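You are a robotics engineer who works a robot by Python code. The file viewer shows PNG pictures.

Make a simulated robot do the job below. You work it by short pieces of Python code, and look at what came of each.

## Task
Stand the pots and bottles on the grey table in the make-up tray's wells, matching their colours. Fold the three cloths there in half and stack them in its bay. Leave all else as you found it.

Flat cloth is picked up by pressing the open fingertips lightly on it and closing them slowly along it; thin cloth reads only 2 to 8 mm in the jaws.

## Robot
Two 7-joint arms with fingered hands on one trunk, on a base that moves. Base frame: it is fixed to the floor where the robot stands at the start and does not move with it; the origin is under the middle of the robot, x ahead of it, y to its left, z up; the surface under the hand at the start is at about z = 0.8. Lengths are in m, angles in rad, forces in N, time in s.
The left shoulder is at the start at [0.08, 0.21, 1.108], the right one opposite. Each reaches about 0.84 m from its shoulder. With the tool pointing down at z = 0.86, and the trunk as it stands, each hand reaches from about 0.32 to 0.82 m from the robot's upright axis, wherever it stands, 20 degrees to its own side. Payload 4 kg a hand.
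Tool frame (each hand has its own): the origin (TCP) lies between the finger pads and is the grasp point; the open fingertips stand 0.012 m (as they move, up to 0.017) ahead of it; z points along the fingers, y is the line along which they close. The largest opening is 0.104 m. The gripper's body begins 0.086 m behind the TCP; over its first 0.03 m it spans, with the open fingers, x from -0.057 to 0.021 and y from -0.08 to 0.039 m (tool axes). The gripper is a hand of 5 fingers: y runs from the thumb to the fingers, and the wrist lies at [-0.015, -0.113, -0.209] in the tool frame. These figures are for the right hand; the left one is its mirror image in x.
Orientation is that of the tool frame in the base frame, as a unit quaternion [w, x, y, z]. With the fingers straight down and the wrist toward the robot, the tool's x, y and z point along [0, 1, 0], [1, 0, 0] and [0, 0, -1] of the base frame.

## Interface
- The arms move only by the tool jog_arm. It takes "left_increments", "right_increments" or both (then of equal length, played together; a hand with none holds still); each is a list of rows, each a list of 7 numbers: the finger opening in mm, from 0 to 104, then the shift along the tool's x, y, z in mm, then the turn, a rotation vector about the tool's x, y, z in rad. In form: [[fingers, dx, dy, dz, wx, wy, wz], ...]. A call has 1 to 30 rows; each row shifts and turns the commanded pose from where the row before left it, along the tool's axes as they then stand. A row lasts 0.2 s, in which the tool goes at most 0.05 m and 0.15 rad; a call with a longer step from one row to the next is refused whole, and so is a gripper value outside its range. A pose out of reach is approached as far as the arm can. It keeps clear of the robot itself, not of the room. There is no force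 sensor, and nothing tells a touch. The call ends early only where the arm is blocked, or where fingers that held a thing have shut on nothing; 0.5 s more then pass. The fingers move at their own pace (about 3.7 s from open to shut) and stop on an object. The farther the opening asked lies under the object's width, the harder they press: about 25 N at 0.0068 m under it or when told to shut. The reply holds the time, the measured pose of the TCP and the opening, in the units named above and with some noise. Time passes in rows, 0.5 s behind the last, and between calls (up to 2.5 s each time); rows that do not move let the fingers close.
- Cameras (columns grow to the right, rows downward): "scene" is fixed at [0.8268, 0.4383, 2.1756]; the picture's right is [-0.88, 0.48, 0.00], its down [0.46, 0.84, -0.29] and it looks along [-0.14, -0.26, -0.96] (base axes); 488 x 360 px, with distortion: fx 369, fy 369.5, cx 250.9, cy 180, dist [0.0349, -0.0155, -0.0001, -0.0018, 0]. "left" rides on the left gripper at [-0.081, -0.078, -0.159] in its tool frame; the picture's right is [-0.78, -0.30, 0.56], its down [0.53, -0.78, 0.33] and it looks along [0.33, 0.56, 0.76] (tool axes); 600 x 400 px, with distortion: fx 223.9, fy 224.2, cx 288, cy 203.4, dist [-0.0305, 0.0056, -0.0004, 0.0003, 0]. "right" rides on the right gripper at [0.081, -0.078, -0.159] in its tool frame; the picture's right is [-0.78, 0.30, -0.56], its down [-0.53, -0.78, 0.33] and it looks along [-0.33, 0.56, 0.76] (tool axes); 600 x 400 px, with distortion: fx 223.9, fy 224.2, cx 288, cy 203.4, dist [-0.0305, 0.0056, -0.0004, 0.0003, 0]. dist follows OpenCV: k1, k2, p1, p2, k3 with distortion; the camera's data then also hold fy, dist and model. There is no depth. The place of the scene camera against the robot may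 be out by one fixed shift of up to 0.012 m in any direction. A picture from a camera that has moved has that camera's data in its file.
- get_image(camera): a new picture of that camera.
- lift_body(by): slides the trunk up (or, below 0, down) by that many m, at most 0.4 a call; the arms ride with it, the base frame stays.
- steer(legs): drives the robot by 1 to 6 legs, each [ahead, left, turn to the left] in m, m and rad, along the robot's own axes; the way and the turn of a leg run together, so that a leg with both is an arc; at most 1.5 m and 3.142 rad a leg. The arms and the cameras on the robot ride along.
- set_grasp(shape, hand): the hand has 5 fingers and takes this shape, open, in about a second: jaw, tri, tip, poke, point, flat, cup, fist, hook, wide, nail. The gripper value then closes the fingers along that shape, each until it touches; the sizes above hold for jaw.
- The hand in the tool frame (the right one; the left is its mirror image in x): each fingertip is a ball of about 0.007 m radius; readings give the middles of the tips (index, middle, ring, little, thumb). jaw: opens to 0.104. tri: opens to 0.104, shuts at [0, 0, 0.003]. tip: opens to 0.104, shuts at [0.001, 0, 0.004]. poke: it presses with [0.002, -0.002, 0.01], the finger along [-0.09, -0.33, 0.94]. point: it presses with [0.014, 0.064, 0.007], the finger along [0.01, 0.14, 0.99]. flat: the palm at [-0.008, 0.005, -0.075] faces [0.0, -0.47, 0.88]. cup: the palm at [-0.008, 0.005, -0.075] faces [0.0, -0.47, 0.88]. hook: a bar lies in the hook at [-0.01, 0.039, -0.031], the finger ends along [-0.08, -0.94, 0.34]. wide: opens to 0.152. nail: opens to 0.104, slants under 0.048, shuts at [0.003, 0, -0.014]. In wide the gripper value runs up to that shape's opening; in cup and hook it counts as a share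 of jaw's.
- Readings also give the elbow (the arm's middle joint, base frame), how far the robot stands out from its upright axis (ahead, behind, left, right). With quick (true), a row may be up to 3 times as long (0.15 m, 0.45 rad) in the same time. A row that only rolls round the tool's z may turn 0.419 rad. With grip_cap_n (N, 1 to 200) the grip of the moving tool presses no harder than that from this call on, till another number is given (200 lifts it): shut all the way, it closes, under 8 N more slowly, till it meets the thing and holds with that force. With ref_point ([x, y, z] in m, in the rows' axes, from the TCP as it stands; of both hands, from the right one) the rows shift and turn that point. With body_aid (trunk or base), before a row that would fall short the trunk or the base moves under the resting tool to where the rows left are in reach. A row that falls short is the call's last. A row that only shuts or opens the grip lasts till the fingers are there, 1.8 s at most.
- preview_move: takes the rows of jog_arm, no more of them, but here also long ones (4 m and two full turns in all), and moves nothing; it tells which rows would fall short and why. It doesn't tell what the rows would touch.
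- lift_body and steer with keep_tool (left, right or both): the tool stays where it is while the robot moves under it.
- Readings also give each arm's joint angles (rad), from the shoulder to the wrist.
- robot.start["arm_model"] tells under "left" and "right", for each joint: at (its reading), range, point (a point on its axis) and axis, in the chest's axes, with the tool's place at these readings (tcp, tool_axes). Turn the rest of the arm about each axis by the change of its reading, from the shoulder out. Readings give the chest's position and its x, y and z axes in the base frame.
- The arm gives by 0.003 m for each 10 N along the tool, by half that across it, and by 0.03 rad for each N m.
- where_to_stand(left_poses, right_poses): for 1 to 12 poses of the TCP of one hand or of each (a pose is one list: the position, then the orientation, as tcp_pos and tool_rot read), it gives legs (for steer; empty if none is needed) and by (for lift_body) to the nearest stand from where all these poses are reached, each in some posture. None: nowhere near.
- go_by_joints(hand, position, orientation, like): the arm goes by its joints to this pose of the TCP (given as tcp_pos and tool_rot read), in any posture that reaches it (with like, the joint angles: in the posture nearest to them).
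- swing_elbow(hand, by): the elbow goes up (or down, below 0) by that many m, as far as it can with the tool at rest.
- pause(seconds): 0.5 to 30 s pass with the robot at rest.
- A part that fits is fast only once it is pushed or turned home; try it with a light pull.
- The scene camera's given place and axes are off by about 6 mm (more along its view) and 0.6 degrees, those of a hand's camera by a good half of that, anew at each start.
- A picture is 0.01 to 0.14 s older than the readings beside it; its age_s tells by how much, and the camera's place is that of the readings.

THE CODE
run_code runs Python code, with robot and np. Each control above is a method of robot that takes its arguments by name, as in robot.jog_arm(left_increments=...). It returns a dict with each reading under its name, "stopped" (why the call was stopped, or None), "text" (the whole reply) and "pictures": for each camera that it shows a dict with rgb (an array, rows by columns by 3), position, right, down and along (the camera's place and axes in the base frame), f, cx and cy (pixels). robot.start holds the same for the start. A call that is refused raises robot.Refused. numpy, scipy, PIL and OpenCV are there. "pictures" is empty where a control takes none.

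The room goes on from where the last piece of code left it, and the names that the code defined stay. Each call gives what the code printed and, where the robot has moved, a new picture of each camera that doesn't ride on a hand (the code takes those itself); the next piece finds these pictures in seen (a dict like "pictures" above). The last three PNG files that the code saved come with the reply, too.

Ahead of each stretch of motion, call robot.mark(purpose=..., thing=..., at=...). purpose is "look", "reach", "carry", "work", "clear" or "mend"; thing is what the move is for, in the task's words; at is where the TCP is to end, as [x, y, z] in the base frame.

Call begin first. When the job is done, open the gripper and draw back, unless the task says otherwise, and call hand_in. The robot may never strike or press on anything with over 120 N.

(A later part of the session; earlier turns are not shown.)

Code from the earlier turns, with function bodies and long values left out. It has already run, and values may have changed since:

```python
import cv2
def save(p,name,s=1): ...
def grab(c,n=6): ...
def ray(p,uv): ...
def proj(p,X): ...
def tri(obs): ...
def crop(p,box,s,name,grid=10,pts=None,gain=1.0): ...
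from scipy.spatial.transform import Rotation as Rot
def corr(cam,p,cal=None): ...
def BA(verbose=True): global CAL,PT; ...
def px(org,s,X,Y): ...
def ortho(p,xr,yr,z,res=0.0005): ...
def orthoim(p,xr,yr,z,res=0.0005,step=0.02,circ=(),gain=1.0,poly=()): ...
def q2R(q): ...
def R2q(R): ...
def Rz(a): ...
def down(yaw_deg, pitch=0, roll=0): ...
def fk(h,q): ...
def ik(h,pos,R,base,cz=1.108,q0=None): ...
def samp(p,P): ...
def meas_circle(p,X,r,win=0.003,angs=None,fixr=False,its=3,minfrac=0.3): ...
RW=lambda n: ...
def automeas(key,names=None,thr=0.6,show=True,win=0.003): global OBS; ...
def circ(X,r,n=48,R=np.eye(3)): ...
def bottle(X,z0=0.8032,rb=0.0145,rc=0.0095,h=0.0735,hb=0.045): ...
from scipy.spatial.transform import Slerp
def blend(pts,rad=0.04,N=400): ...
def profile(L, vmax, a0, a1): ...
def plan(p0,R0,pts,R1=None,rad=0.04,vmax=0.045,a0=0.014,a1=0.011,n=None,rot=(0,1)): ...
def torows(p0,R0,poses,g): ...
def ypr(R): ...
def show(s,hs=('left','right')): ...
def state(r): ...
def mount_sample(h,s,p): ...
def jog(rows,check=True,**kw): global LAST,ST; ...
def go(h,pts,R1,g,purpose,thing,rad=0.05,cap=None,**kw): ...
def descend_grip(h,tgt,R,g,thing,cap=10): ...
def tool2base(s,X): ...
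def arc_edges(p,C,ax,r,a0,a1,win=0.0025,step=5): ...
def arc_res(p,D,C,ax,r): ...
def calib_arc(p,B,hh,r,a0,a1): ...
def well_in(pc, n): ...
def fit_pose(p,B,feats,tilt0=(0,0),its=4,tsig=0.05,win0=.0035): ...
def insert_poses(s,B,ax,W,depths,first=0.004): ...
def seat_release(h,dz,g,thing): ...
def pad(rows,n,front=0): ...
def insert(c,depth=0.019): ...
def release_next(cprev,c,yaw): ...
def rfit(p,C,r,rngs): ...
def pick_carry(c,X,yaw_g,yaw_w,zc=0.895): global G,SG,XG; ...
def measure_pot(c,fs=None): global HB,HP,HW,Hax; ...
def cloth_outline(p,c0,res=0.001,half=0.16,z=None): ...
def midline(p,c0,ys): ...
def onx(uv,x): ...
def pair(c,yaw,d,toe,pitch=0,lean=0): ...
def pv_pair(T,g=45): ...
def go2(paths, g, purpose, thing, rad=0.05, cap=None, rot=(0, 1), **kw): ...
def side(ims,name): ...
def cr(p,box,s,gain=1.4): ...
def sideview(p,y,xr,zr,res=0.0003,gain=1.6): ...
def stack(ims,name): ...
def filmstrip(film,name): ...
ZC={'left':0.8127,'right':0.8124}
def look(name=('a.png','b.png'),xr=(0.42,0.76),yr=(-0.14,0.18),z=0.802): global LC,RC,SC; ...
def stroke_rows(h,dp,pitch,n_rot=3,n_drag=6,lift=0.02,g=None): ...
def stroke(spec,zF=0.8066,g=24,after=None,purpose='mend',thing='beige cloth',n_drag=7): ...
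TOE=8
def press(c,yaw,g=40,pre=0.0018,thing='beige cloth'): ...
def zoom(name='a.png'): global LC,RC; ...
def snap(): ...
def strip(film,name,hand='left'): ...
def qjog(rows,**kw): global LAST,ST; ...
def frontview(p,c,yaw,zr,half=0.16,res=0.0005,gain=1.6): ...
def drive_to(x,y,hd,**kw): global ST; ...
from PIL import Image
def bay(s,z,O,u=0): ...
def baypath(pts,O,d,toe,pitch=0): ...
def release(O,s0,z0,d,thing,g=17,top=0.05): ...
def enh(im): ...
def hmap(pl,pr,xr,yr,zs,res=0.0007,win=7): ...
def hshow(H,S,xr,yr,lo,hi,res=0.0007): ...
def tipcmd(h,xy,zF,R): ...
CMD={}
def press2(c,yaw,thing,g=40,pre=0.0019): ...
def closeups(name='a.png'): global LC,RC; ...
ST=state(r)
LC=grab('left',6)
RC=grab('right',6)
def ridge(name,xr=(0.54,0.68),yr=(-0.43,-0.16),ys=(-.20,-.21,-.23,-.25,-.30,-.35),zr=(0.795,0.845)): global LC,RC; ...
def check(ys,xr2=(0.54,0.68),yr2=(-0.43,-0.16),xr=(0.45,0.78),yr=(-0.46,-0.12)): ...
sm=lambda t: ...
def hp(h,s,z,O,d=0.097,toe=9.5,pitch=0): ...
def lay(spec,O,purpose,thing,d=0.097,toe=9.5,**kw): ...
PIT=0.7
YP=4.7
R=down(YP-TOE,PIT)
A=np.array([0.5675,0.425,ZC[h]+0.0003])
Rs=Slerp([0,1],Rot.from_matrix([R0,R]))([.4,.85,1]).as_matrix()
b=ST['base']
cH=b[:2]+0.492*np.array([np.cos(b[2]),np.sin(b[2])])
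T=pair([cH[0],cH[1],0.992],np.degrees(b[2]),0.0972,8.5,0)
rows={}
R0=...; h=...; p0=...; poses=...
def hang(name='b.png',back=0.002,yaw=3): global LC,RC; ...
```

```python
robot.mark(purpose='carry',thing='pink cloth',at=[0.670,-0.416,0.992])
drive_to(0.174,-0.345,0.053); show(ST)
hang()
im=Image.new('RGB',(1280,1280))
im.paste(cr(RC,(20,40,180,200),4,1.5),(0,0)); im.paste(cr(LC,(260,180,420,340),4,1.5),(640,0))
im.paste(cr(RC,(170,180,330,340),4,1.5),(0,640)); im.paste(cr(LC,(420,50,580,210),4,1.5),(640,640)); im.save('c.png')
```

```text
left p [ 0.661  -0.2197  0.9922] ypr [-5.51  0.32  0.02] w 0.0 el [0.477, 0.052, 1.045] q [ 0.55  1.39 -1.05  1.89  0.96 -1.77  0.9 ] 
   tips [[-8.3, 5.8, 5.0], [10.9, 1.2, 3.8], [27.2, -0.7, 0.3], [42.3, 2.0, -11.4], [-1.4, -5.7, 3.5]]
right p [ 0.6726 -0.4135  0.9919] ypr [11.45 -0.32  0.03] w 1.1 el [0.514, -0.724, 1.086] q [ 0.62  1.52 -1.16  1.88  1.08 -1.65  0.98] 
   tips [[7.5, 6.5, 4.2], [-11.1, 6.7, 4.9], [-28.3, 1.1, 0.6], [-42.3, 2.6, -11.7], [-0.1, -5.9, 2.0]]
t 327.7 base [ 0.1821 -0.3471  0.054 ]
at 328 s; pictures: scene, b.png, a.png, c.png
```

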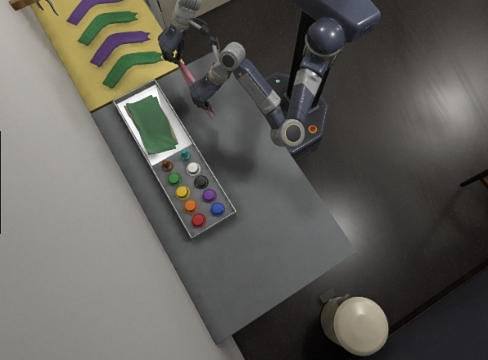

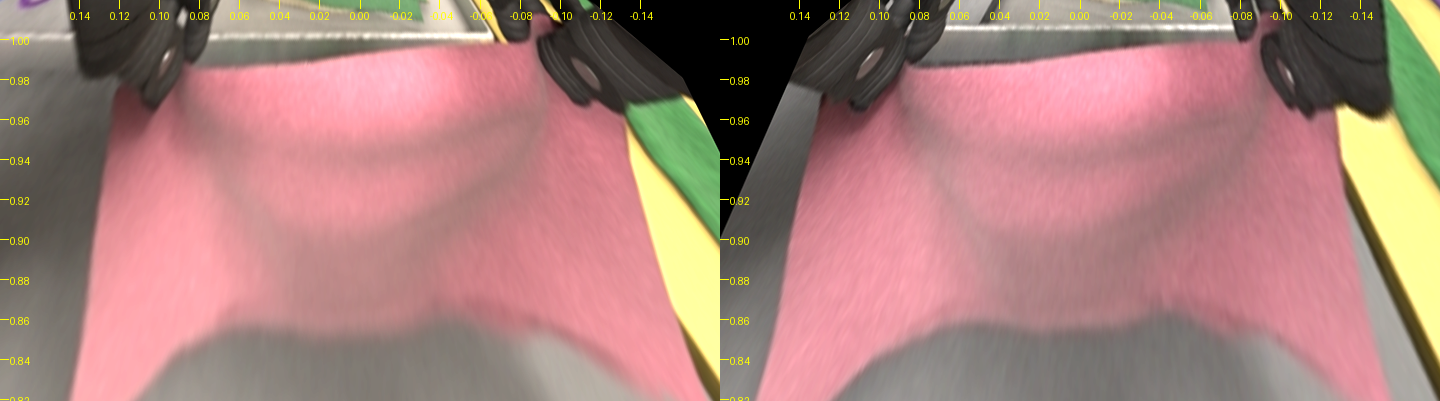

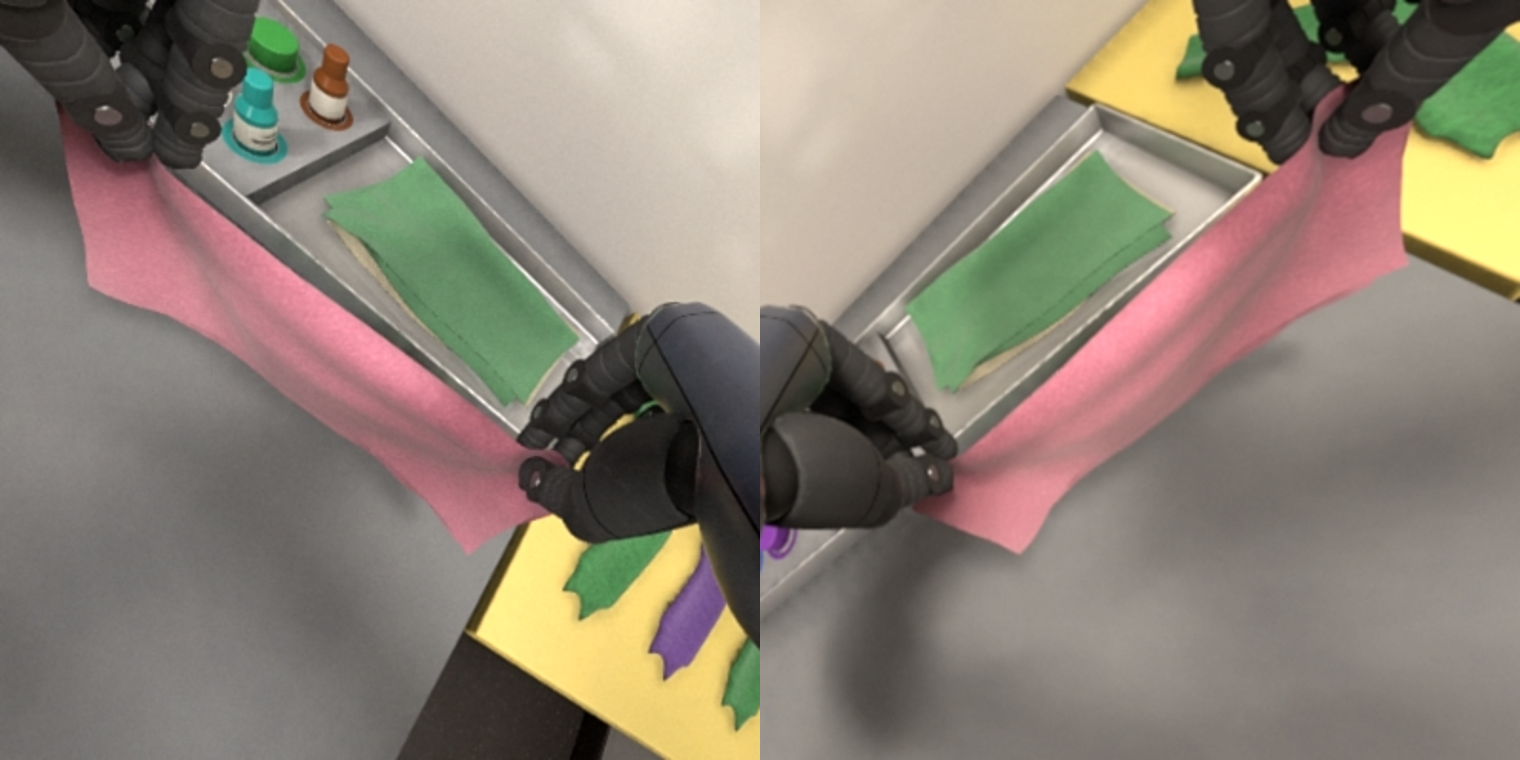

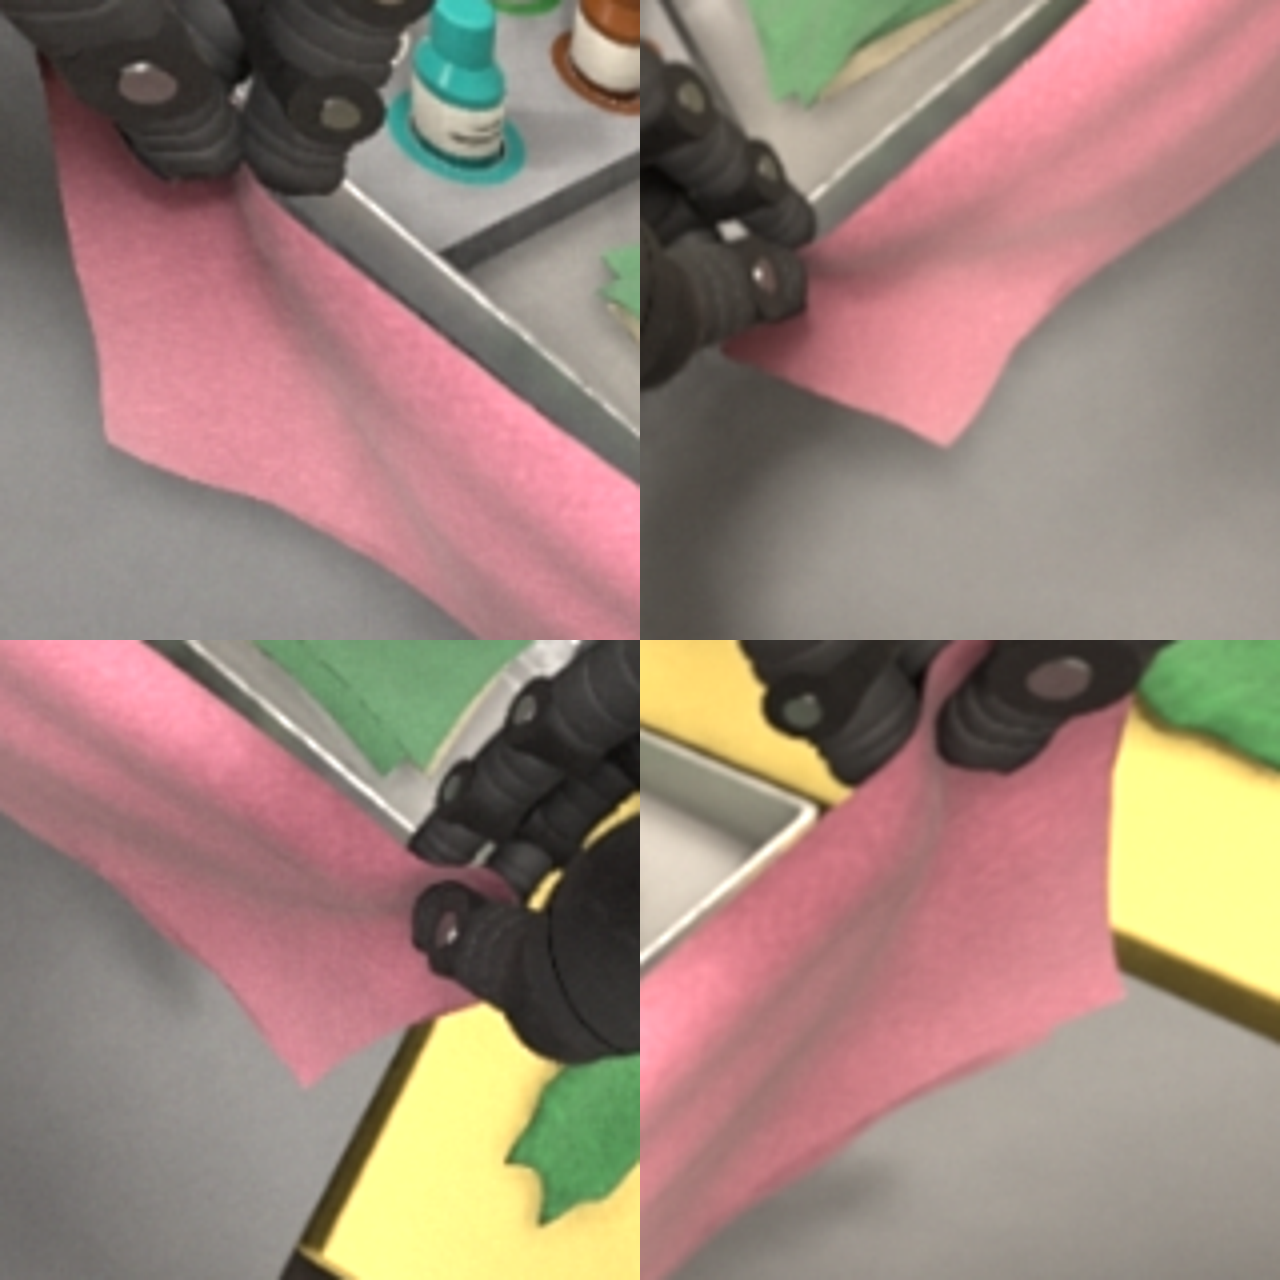

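```python
pl,pr=corr('left',LC),corr('right',RC)
pts={'nearL':(px((20,40),4,107,441),px((260,180),4,947-640,447)),
     'nearR':(px((170,180),4,306,1090-640),px((420,50),4,1126-640,995-640))}
for k,(a,b) in pts.items():
    X,e=tri([(pr,a),(pl,b)]); print(k,np.round(X,4),e, 'below pinch',round(0.989-X[2],3))
LC=grab('left',8);RC=grab('right',8);SC=grab('scene',8)
pl,pr=corr('left',LC),corr('right',RC)
xr=(0.77,0.96);yr=(-0.47,-0.16)
H,S=hmap(pl,pr,xr,yr,np.arange(0.800,0.860,0.0005),win=8)
hshow(H,S,xr,yr,0.805,0.845).save('b.png')
for y in(-.22,-.27,-.32,-.37,-.42):
    j=int((yr[1]-y)/.0007); print(y,' '.join('%.2f:%.1f'%(x,H[int((xr[1]-x)/.0007),j]*1000) for x in np.arange(.82,.935,.01) if S[int((xr[1]-x)/.0007),j]>.3))
crop(SC,(150,30,240,130),9,'a.png',grid=10)
```

```text
nearL [ 0.636  -0.1998  0.8811] [array([ 0., -0.]), array([0., 0.])] below pinch 0.108
nearR [ 0.6476 -0.4422  0.8966] [array([ 0., -0.]), array([0., 0.])] below pinch 0.092
-0.22 0.82:816.0 0.83:804.0 0.84:800.0 0.85:815.5 0.86:822.0 0.87:822.0 0.88:818.5 0.89:816.5 0.90:859.5 0.91:850.5 0.92:842.5 0.93:831.5
-0.27 0.82:812.0 0.83:809.0 0.84:812.5 0.85:811.0 0.86:816.5 0.87:816.0 0.88:814.5 0.89:859.5 0.90:854.0 0.91:845.5 0.92:837.0 0.93:858.0
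-0.32 0.82:800.0 0.83:800.0 0.84:809.5 0.85:813.0 0.86:810.5 0.87:815.5 0.88:859.5 0.89:859.5 0.90:859.5 0.91:852.5 0.92:844.0 0.93:834.0
-0.37 0.82:816.0 0.83:813.0 0.84:812.5 0.85:810.0 0.86:810.0 0.87:812.0 0.88:859.5 0.89:859.5 0.90:856.5 0.91:848.5 0.92:842.5 0.93:833.5
-0.42 0.82:818.0 0.83:818.5 0.84:819.0 0.85:820.5 0.86:818.5 0.87:819.5 0.88:819.5 0.89:859.5 0.90:849.5 0.91:841.5 0.92:836.0 0.93:828.5
at 328 s; pictures: b.png, a.png
```

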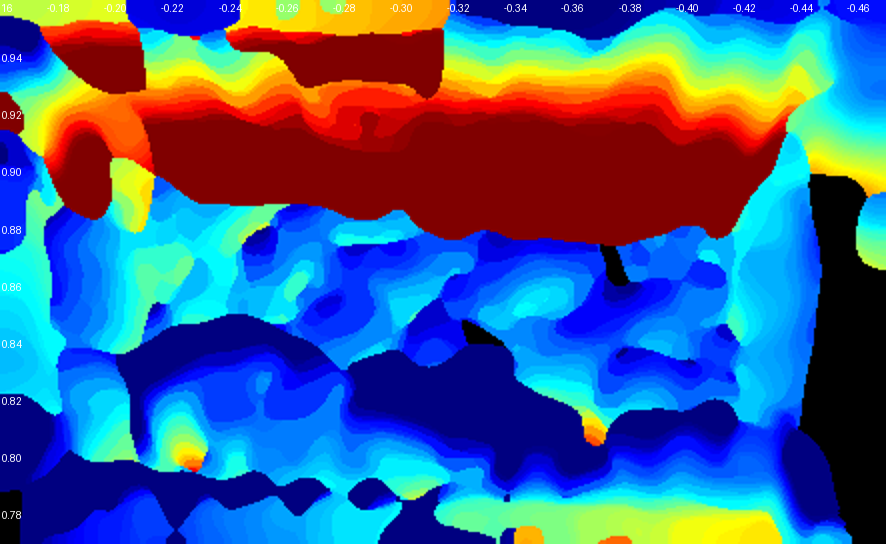

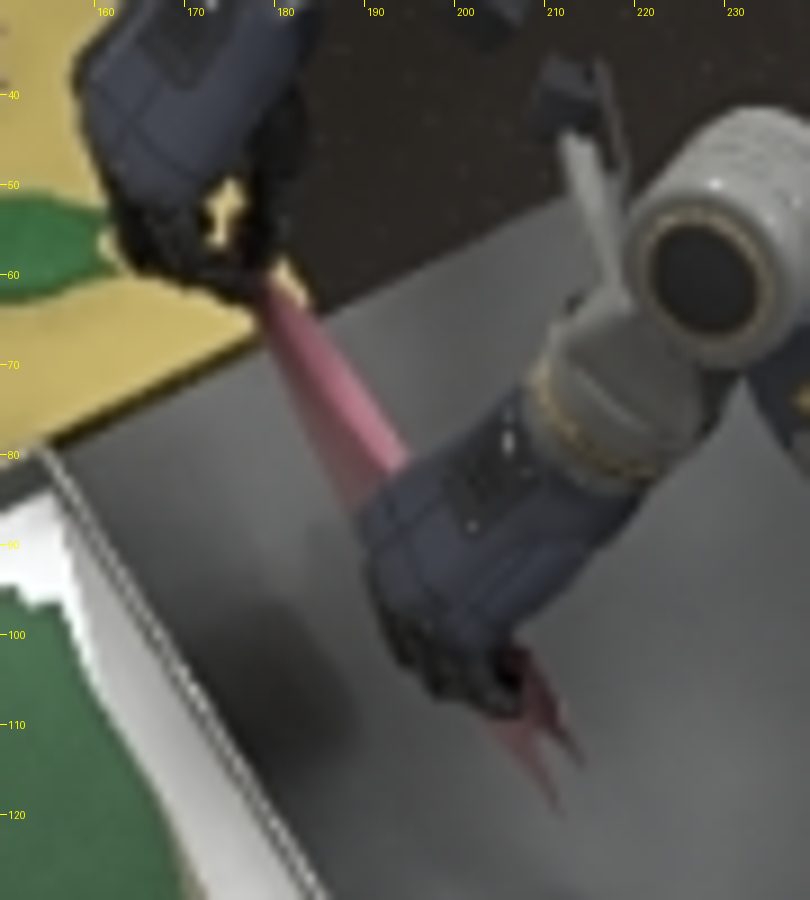

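```python
sc=corr('scene',SC)
for nm,uv in(('near',px((150,30),9,583,765)),('far',px((150,30),9,563,812))):
    d=ray(sc,uv);o=np.array(sc['position'])
    print(nm,[np.round(o+d*(y-o[1])/d[1],4) for y in(-0.200,-0.195)])
OP=np.array([0.770,-0.320])
lay({'left':[(0.034,0.997),(0.034,0.953)],'right':[(0.034,0.988),(0.034,0.939)]},OP,'carry','pink cloth',d=0.097,toe=8.5,rad=0.025,vmax=0.02,a0=0.005,a1=0.004)
show(ST)
look(xr=(0.74,1.0),yr=(-0.50,-0.14),z=0.810)
```

```text
near [array([ 0.6393, -0.2   ,  0.8851]), array([ 0.6408, -0.195 ,  0.8953])]
far [array([ 0.6523, -0.2   ,  0.8527]), array([ 0.6537, -0.195 ,  0.8631])]
left p [ 0.799  -0.2222  0.9532] ypr [-5.51  0.24  0.09] w 0.0 el [0.503, 0.012, 1.044] q [ 0.39  1.38 -1.11  1.35  0.86 -1.44  0.64] 
   tips [[-8.3, 5.8, 5.0], [10.9, 1.2, 3.8], [27.2, -0.7, 0.3], [42.3, 2.0, -11.4], [-1.4, -5.7, 3.5]]
right p [ 0.8092 -0.4155  0.9392] ypr [11.61  0.09  0.07] w 1.1 el [0.532, -0.689, 1.062] q [ 0.48  1.43 -1.25  1.37  0.96 -1.34  0.68] 
   tips [[7.5, 6.5, 4.2], [-11.1, 6.7, 4.9], [-28.3, 1.1, 0.6], [-42.3, 2.6, -11.7], [-0.1, -5.9, 2.0]]
t 331.3 base [ 0.1822 -0.3472  0.054 ]
at 332 s; pictures: scene, a.png, b.png
```

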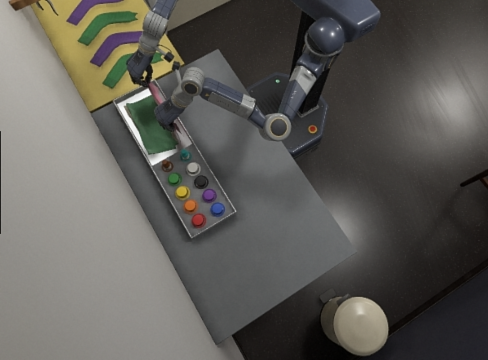

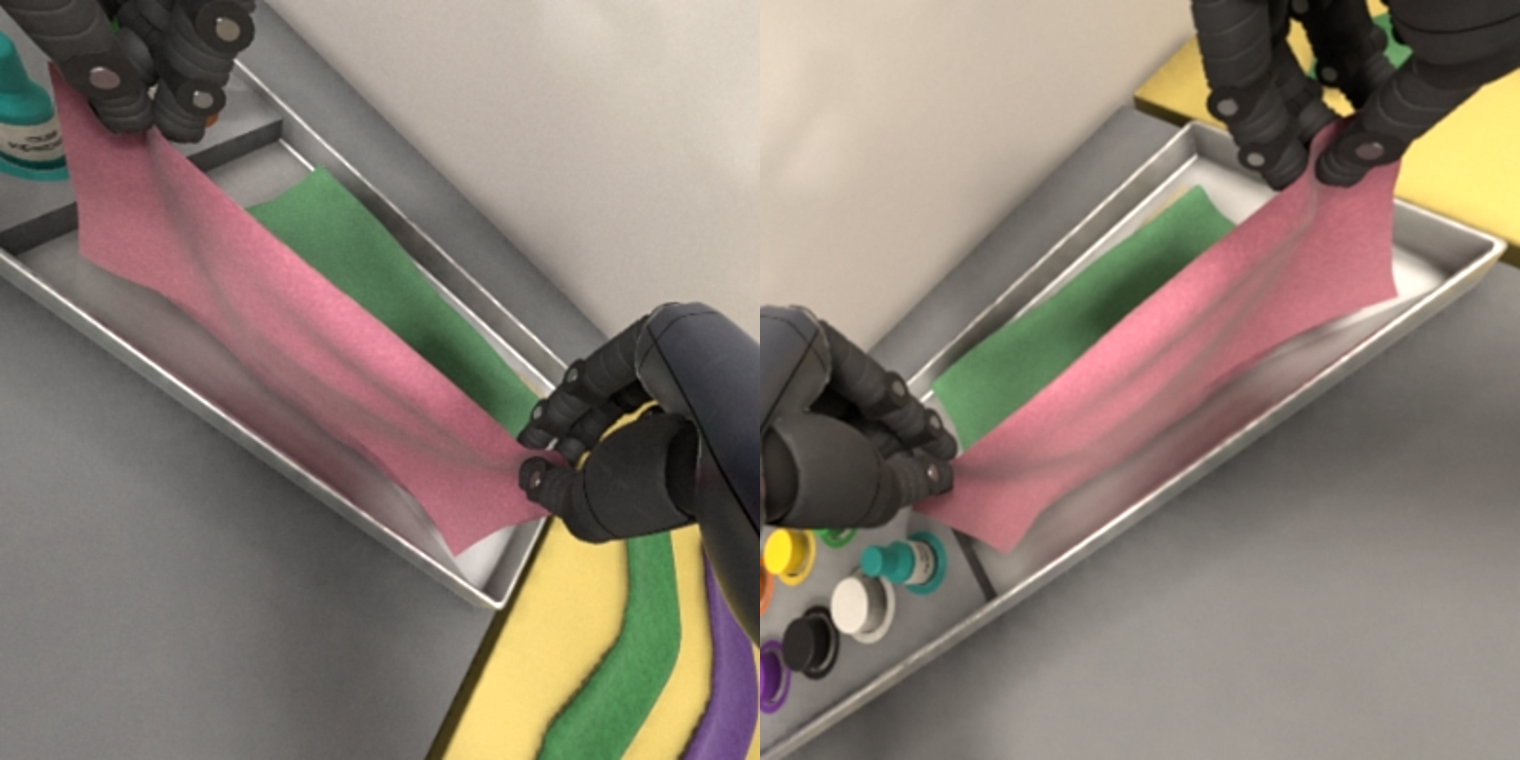

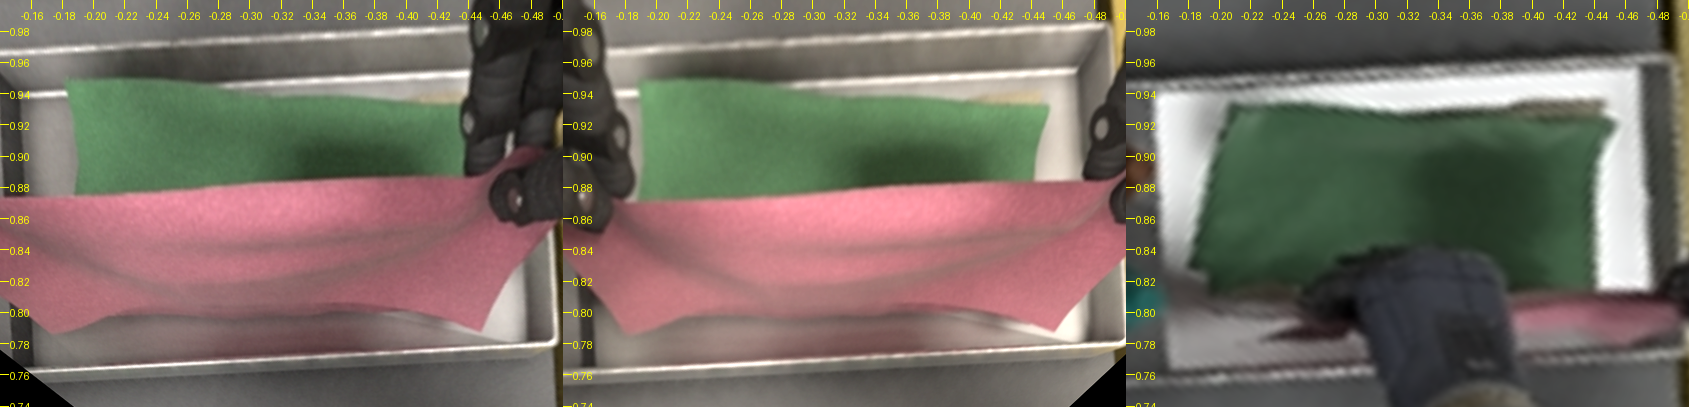

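```python
lay({'left':[(0.035,0.945),(0.044,0.920),(0.085,0.873),(0.124,0.840)],'right':[(0.035,0.931),(0.044,0.906),(0.079,0.866),(0.113,0.838)]},OP,'work','pink cloth',d=0.097,toe=8.5,rad=0.012,vmax=0.013,a0=0.005,a1=0.004)
show(ST)
look(xr=(0.74,1.0),yr=(-0.50,-0.14),z=0.811)
```

```text
left p [ 0.8879 -0.2162  0.8395] ypr [-5.11 -0.25  0.07] w 0.0 el [0.517, -0.039, 1.014] q [ 0.21  1.28 -1.15  0.83  0.8  -1.07  0.45] 
   tips [[-8.3, 5.8, 5.0], [10.9, 1.2, 3.8], [27.2, -0.7, 0.3], [42.3, 2.0, -11.4], [-1.4, -5.7, 3.5]]
right p [ 0.888  -0.4112  0.8381] ypr [11.61  0.09  0.07] w 1.1 el [0.546, -0.642, 1.03] q [ 0.31  1.32 -1.33  0.93  0.92 -1.03  0.51] 
   tips [[7.5, 6.5, 4.2], [-11.1, 6.7, 4.9], [-28.3, 1.1, 0.6], [-42.3, 2.6, -11.7], [-0.1, -5.9, 2.0]]
t 335.4 base [ 0.1822 -0.3472  0.054 ]
at 335 s; pictures: scene, a.png, b.png
```

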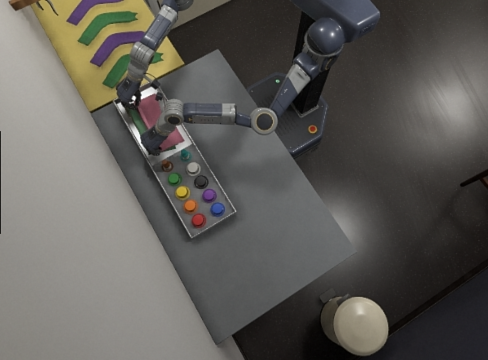

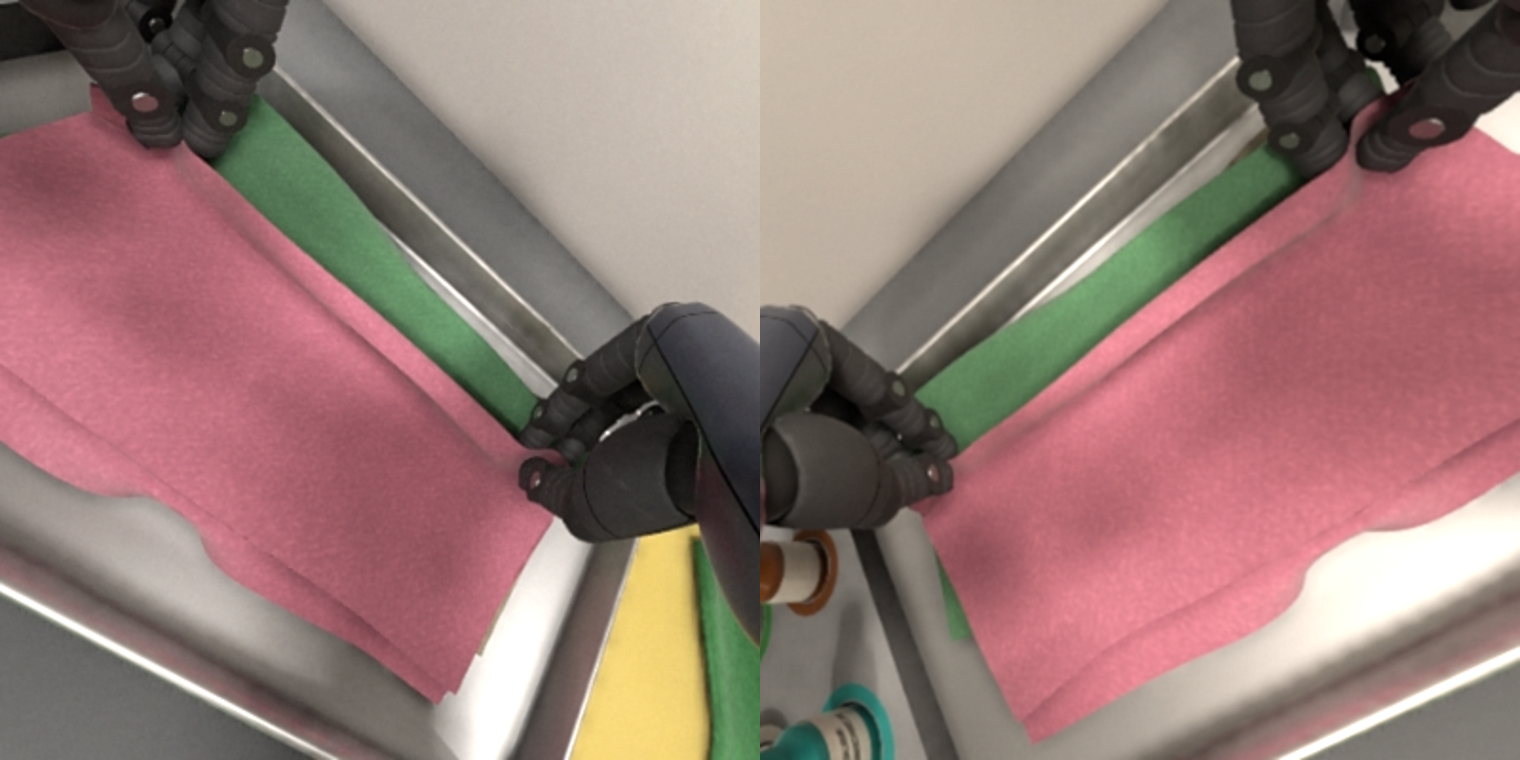

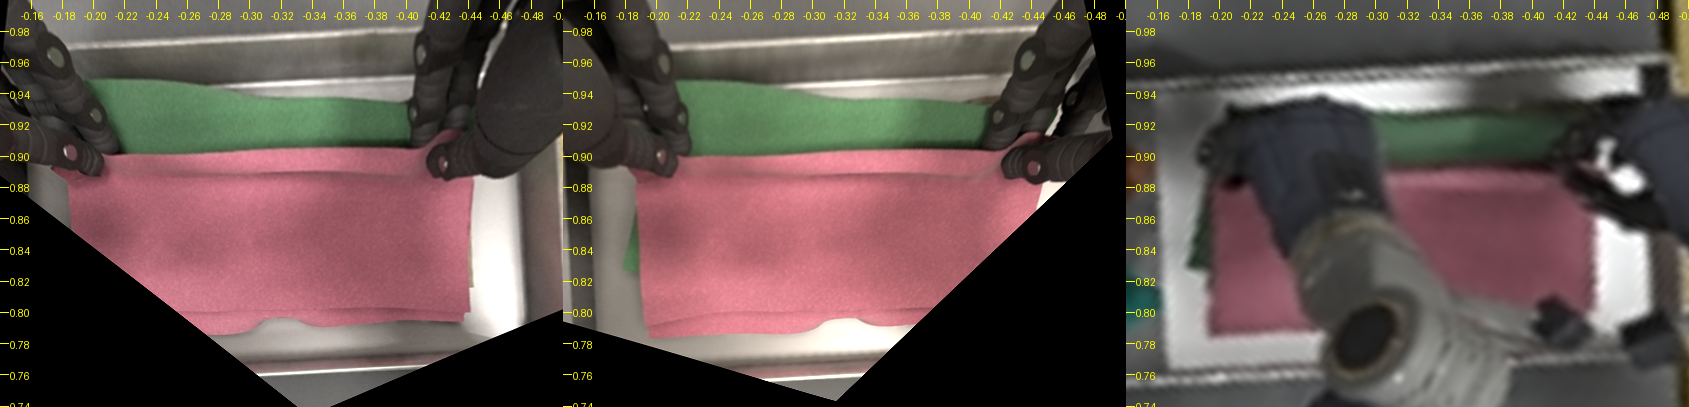

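```python
rows={}
for h in('left','right'):
    s=ST[h]; p,R=s['p'],s['R']
    poses=[(p,R)]+[(p+d,R) for d in np.array([[.001,0,0],[.004,0,.002],[.007,0,.008],[.008,0,.020],[.005,0,.038],[-.002,0,.054],[-.008,0,.062]])]
    rows[h]=torows(p,R,poses,20); CMD[h]=poses[-1]
robot.mark(purpose='clear',thing='pink cloth',at=list(map(float,CMD['right'][0])))
qjog(rows); show(ST)
look(xr=(0.74,1.0),yr=(-0.50,-0.14),z=0.811)
LC=grab('left',6);RC=grab('right',6)
pl,pr=corr('left',LC),corr('right',RC)
xr=(0.77,0.96);yr=(-0.47,-0.16)
H,S=hmap(pl,pr,xr,yr,np.arange(0.800,0.860,0.0005),win=5)
hshow(H,S,xr,yr,0.805,0.845).save('c.png')
for y in(-.22,-.27,-.32,-.37,-.42):
    j=int((yr[1]-y)/.0007); print(y,' '.join('%.2f:%.1f'%(x,H[int((xr[1]-x)/.0007),j]*1000) for x in np.arange(.79,.935,.01) if S[int((xr[1]-x)/.0007),j]>.35))
```

```text
left p [ 0.8806 -0.2154  0.9015] ypr [-4.94 -0.08  0.08] w 21.3 el [0.522, -0.03, 1.041] q [ 0.23  1.37 -1.12  0.91  0.85 -1.2   0.46] 
   tips [[-6.7, 17.5, 4.0], [10.1, 16.0, 4.6], [27.9, 18.8, -0.1], [42.3, 19.7, -11.7], [0.0, -17.7, 3.1]]
right p [ 0.8807 -0.4113  0.8997] ypr [11.45  0.18  0.15] w 22.1 el [0.549, -0.648, 1.055] q [ 0.33  1.41 -1.26  1.    0.96 -1.16  0.51] 
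   tips [[6.0, 17.9, 3.9], [-10.9, 18.1, 3.4], [-27.8, 18.5, 0.7], [-43.5, 20.2, -12.3], [0.1, -18.2, 2.8]]
t 338.1 base [ 0.1822 -0.3472  0.054 ]
-0.22 0.82:814.5 0.83:816.5 0.84:815.0 0.85:814.5 0.86:816.0 0.87:814.5 0.88:816.0 0.89:839.5 0.90:827.5 0.91:822.0 0.92:813.5 0.93:828.0
-0.27 0.80:812.5 0.81:814.5 0.82:815.5 0.83:814.5 0.84:813.5 0.85:812.5 0.86:812.5 0.87:812.0 0.88:814.5 0.89:842.0 0.90:828.5 0.91:826.0 0.92:814.5 0.93:820.5
-0.32 0.79:800.0 0.81:819.0 0.82:815.5 0.83:813.0 0.84:812.0 0.85:813.5 0.86:812.0 0.87:812.0 0.88:814.5 0.89:845.0 0.90:828.5 0.91:824.5 0.92:820.5 0.93:815.0
-0.37 0.79:814.0 0.80:810.0 0.81:814.5 0.82:815.0 0.83:814.5 0.84:812.5 0.85:812.0 0.86:812.0 0.87:812.0 0.88:812.5 0.89:852.0 0.90:831.0 0.91:827.0 0.92:820.0 0.93:812.5
-0.42 0.84:816.5 0.85:815.5 0.86:815.5 0.87:815.5 0.88:814.5 0.89:816.0 0.90:823.0 0.91:827.0 0.92:820.0 0.93:811.0
at 338 s; pictures: scene, a.png, b.png, c.png
```

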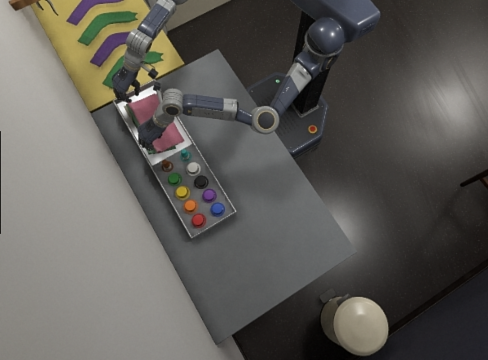

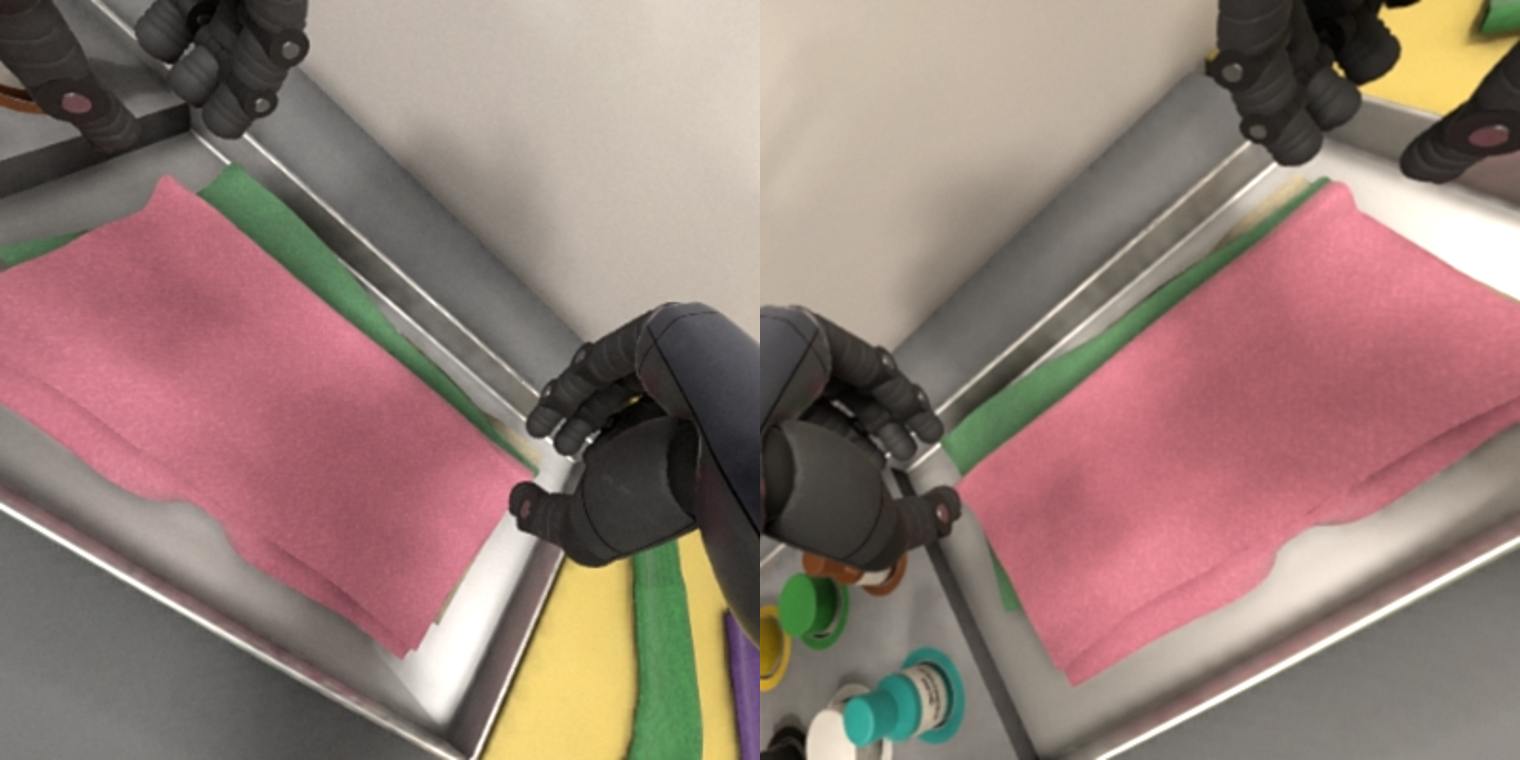

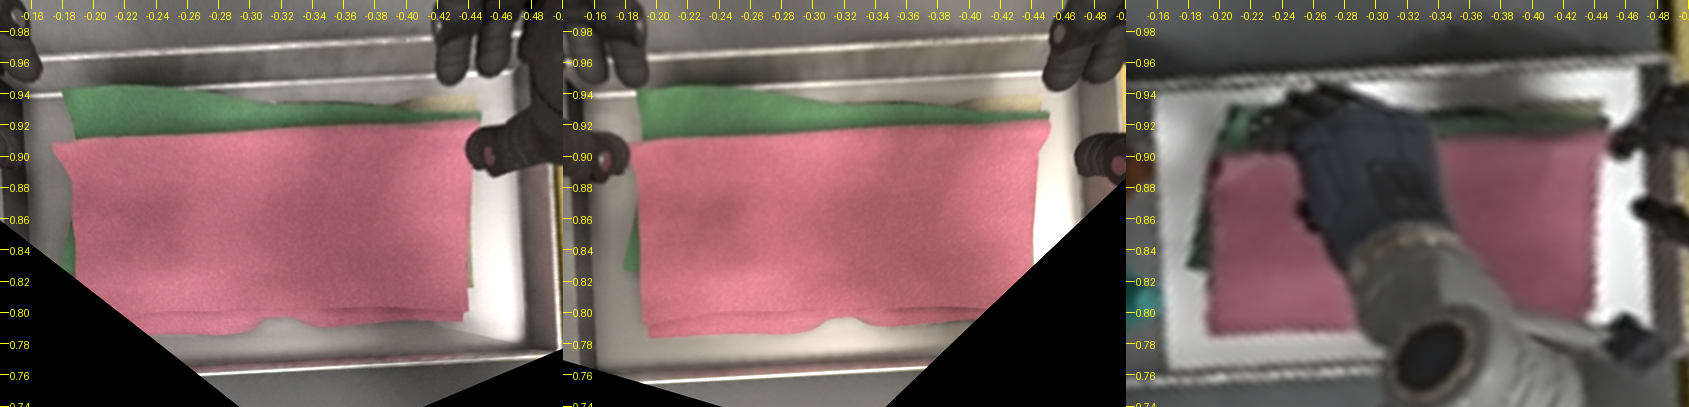

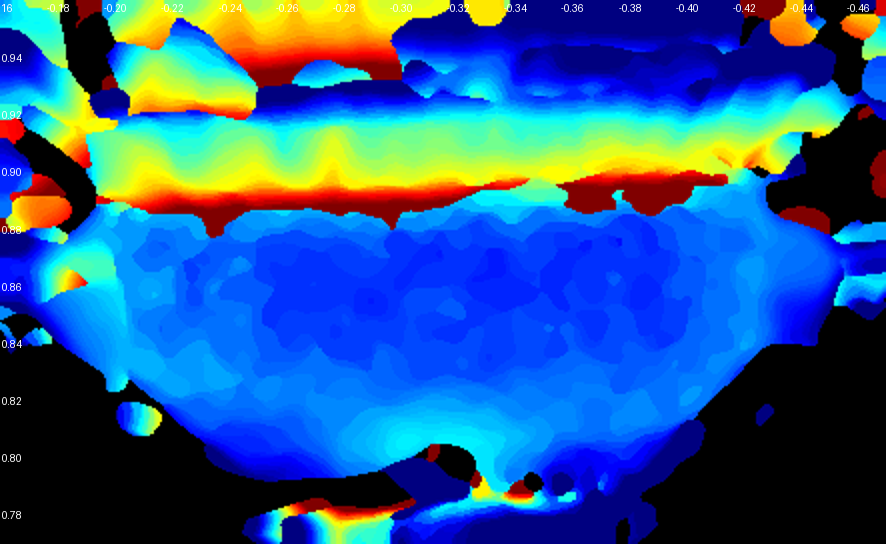

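```python
b=ST['base']; cH=b[:2]+0.42*np.array([np.cos(b[2]),np.sin(b[2])])
T=pair([cH[0],cH[1],0.96],np.degrees(b[2]),0.105,6,0)
rows={}
for h in T:
    p0,R0=CMD[h]; poses=plan(p0,R0,[p0+[-.05,0,.045],T[h][0]],T[h][1],rad=.05,vmax=.04,a0=.012,a1=.008,n=12)
    rows[h]=torows(p0,R0,poses,[30,70]); CMD[h]=poses[-1]
robot.mark(purpose='clear',thing='make-up tray',at=list(map(float,CMD['right'][0])))
jog(rows); show(ST)
SC=grab('scene',10); LC=grab('left',5); RC=grab('right',5)
save(SC,'a.png',3)
orthoim(corr('scene',SC),(0.70,1.02),(-0.52,0.26),0.825,0.0005,0.04).save('b.png')
side([cr(RC,(60,0,420,280),2.1,1.2),cr(LC,(180,0,540,280),2.1,1.2)],'c.png')
```

```text
left p [ 0.5959 -0.2184  0.96  ] ypr [-3.32  0.08  0.08] w 68.6 el [0.454, 0.081, 1.06] q [ 0.68  1.43 -1.21  2.15  1.01 -1.74  1.17] 
   tips [[-6.1, 41.7, 3.8], [10.7, 43.0, 4.2], [27.4, 41.8, -0.3], [41.4, 40.4, -11.4], [-0.5, -43.1, 2.7]]
right p [ 0.6074 -0.4296  0.9606] ypr [ 9.24  0.07 -0.09] w 68.3 el [0.496, -0.744, 1.067] q [ 0.71  1.45 -1.22  2.16  1.03 -1.73  1.17] 
   tips [[5.0, 41.2, 3.7], [-10.9, 42.6, 4.6], [-27.8, 41.7, 0.9], [-43.6, 44.9, -13.1], [-0.2, -42.9, 2.8]]
t 340.9 base [ 0.1822 -0.3472  0.054 ]
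at 341 s; pictures: scene, a.png, b.png, c.png
```

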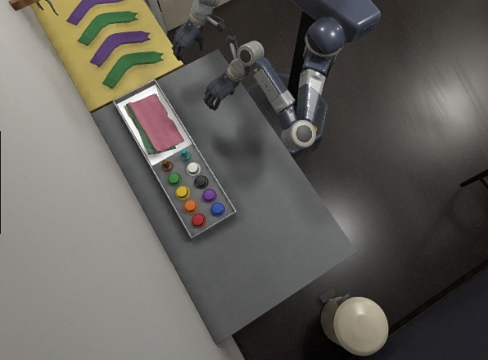

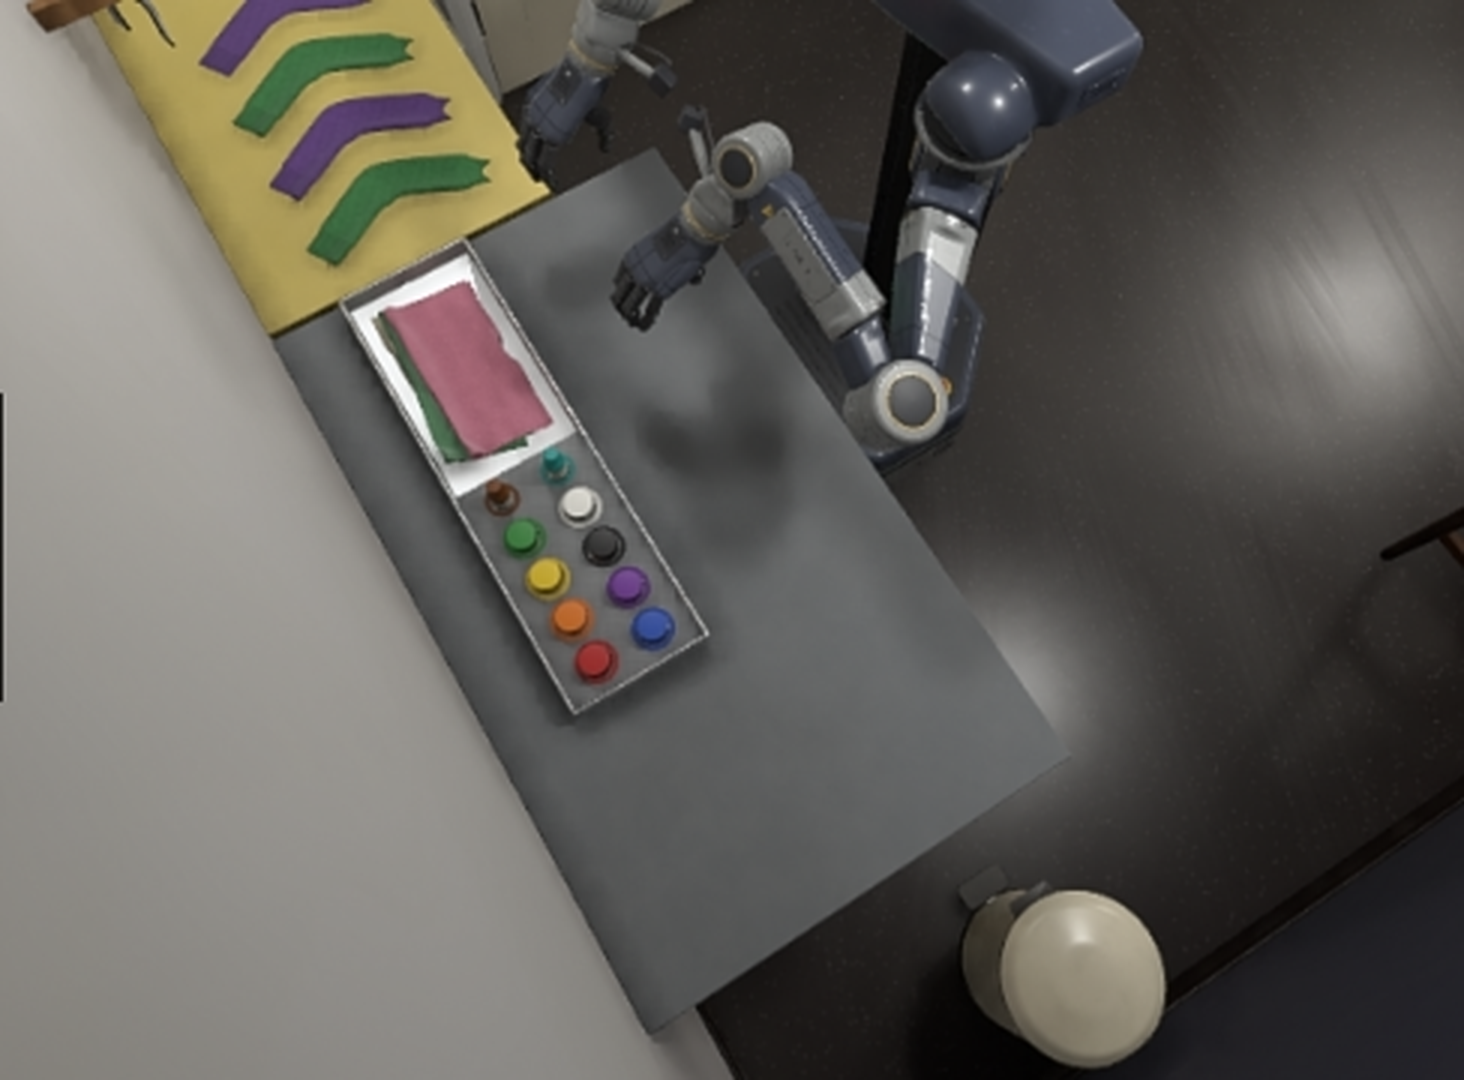

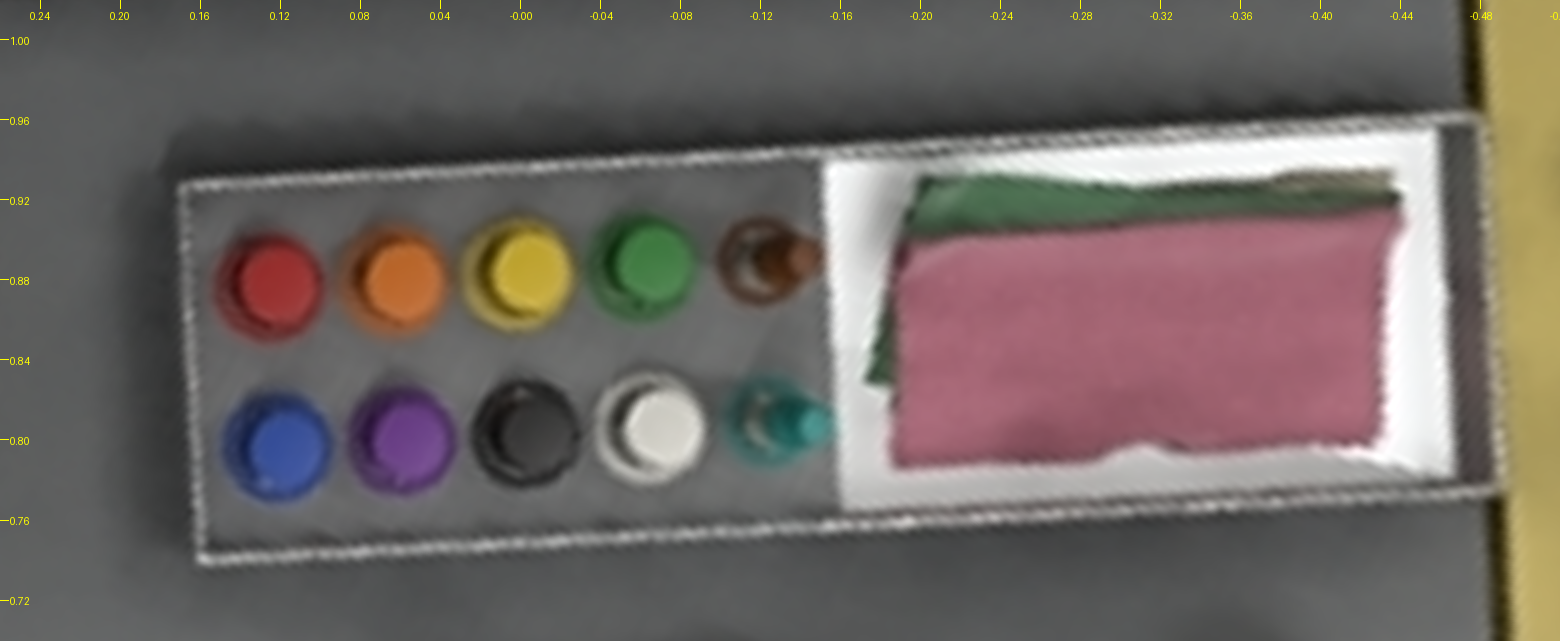

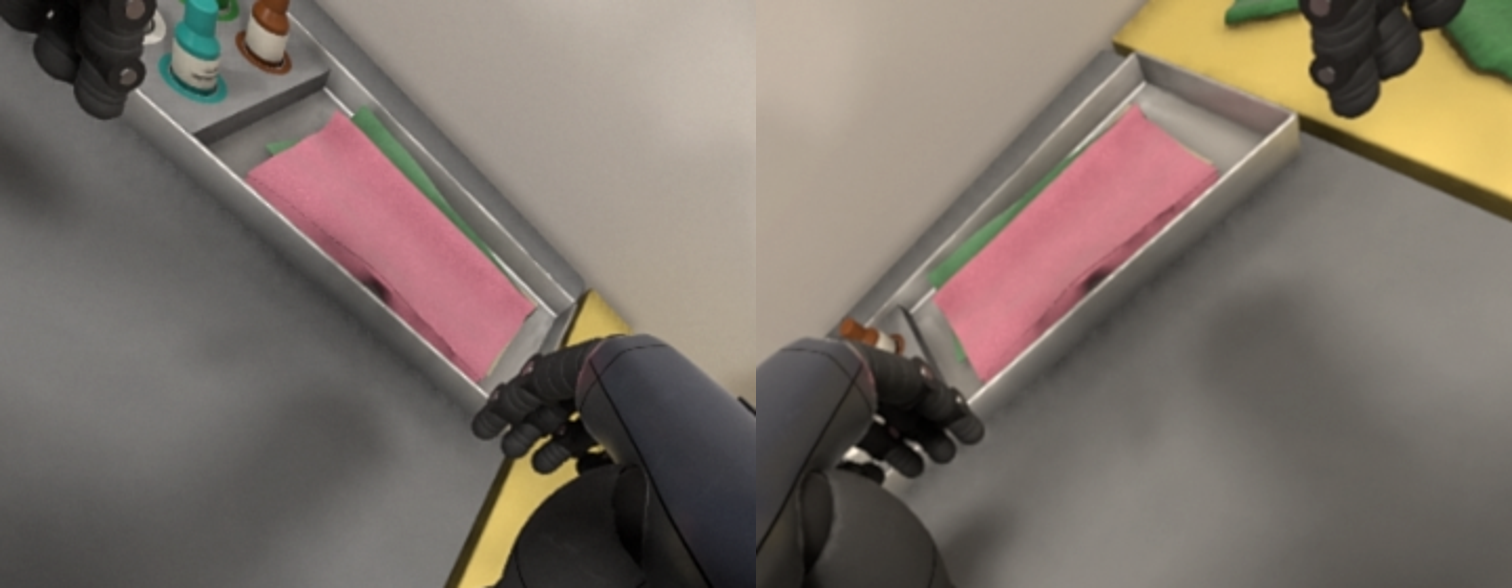

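```python
S0_=robot.start['pictures']['scene']
a=S0_['rgb'].astype(float); b_=SC['rgb'].astype(float)
d=np.clip(np.abs(cv2.GaussianBlur(a,(0,0),.8)-cv2.GaussianBlur(b_,(0,0),.8)).max(2)*4,0,255).astype(np.uint8)
side([cr(S0_,(0,0,488,360),1.7,1.0),cr(SC,(0,0,488,360),1.7,1.0)],'a.png')
Image.fromarray(d).resize((976,720)).save('b.png')
```

```text
at 341 s; pictures: a.png, b.png
```

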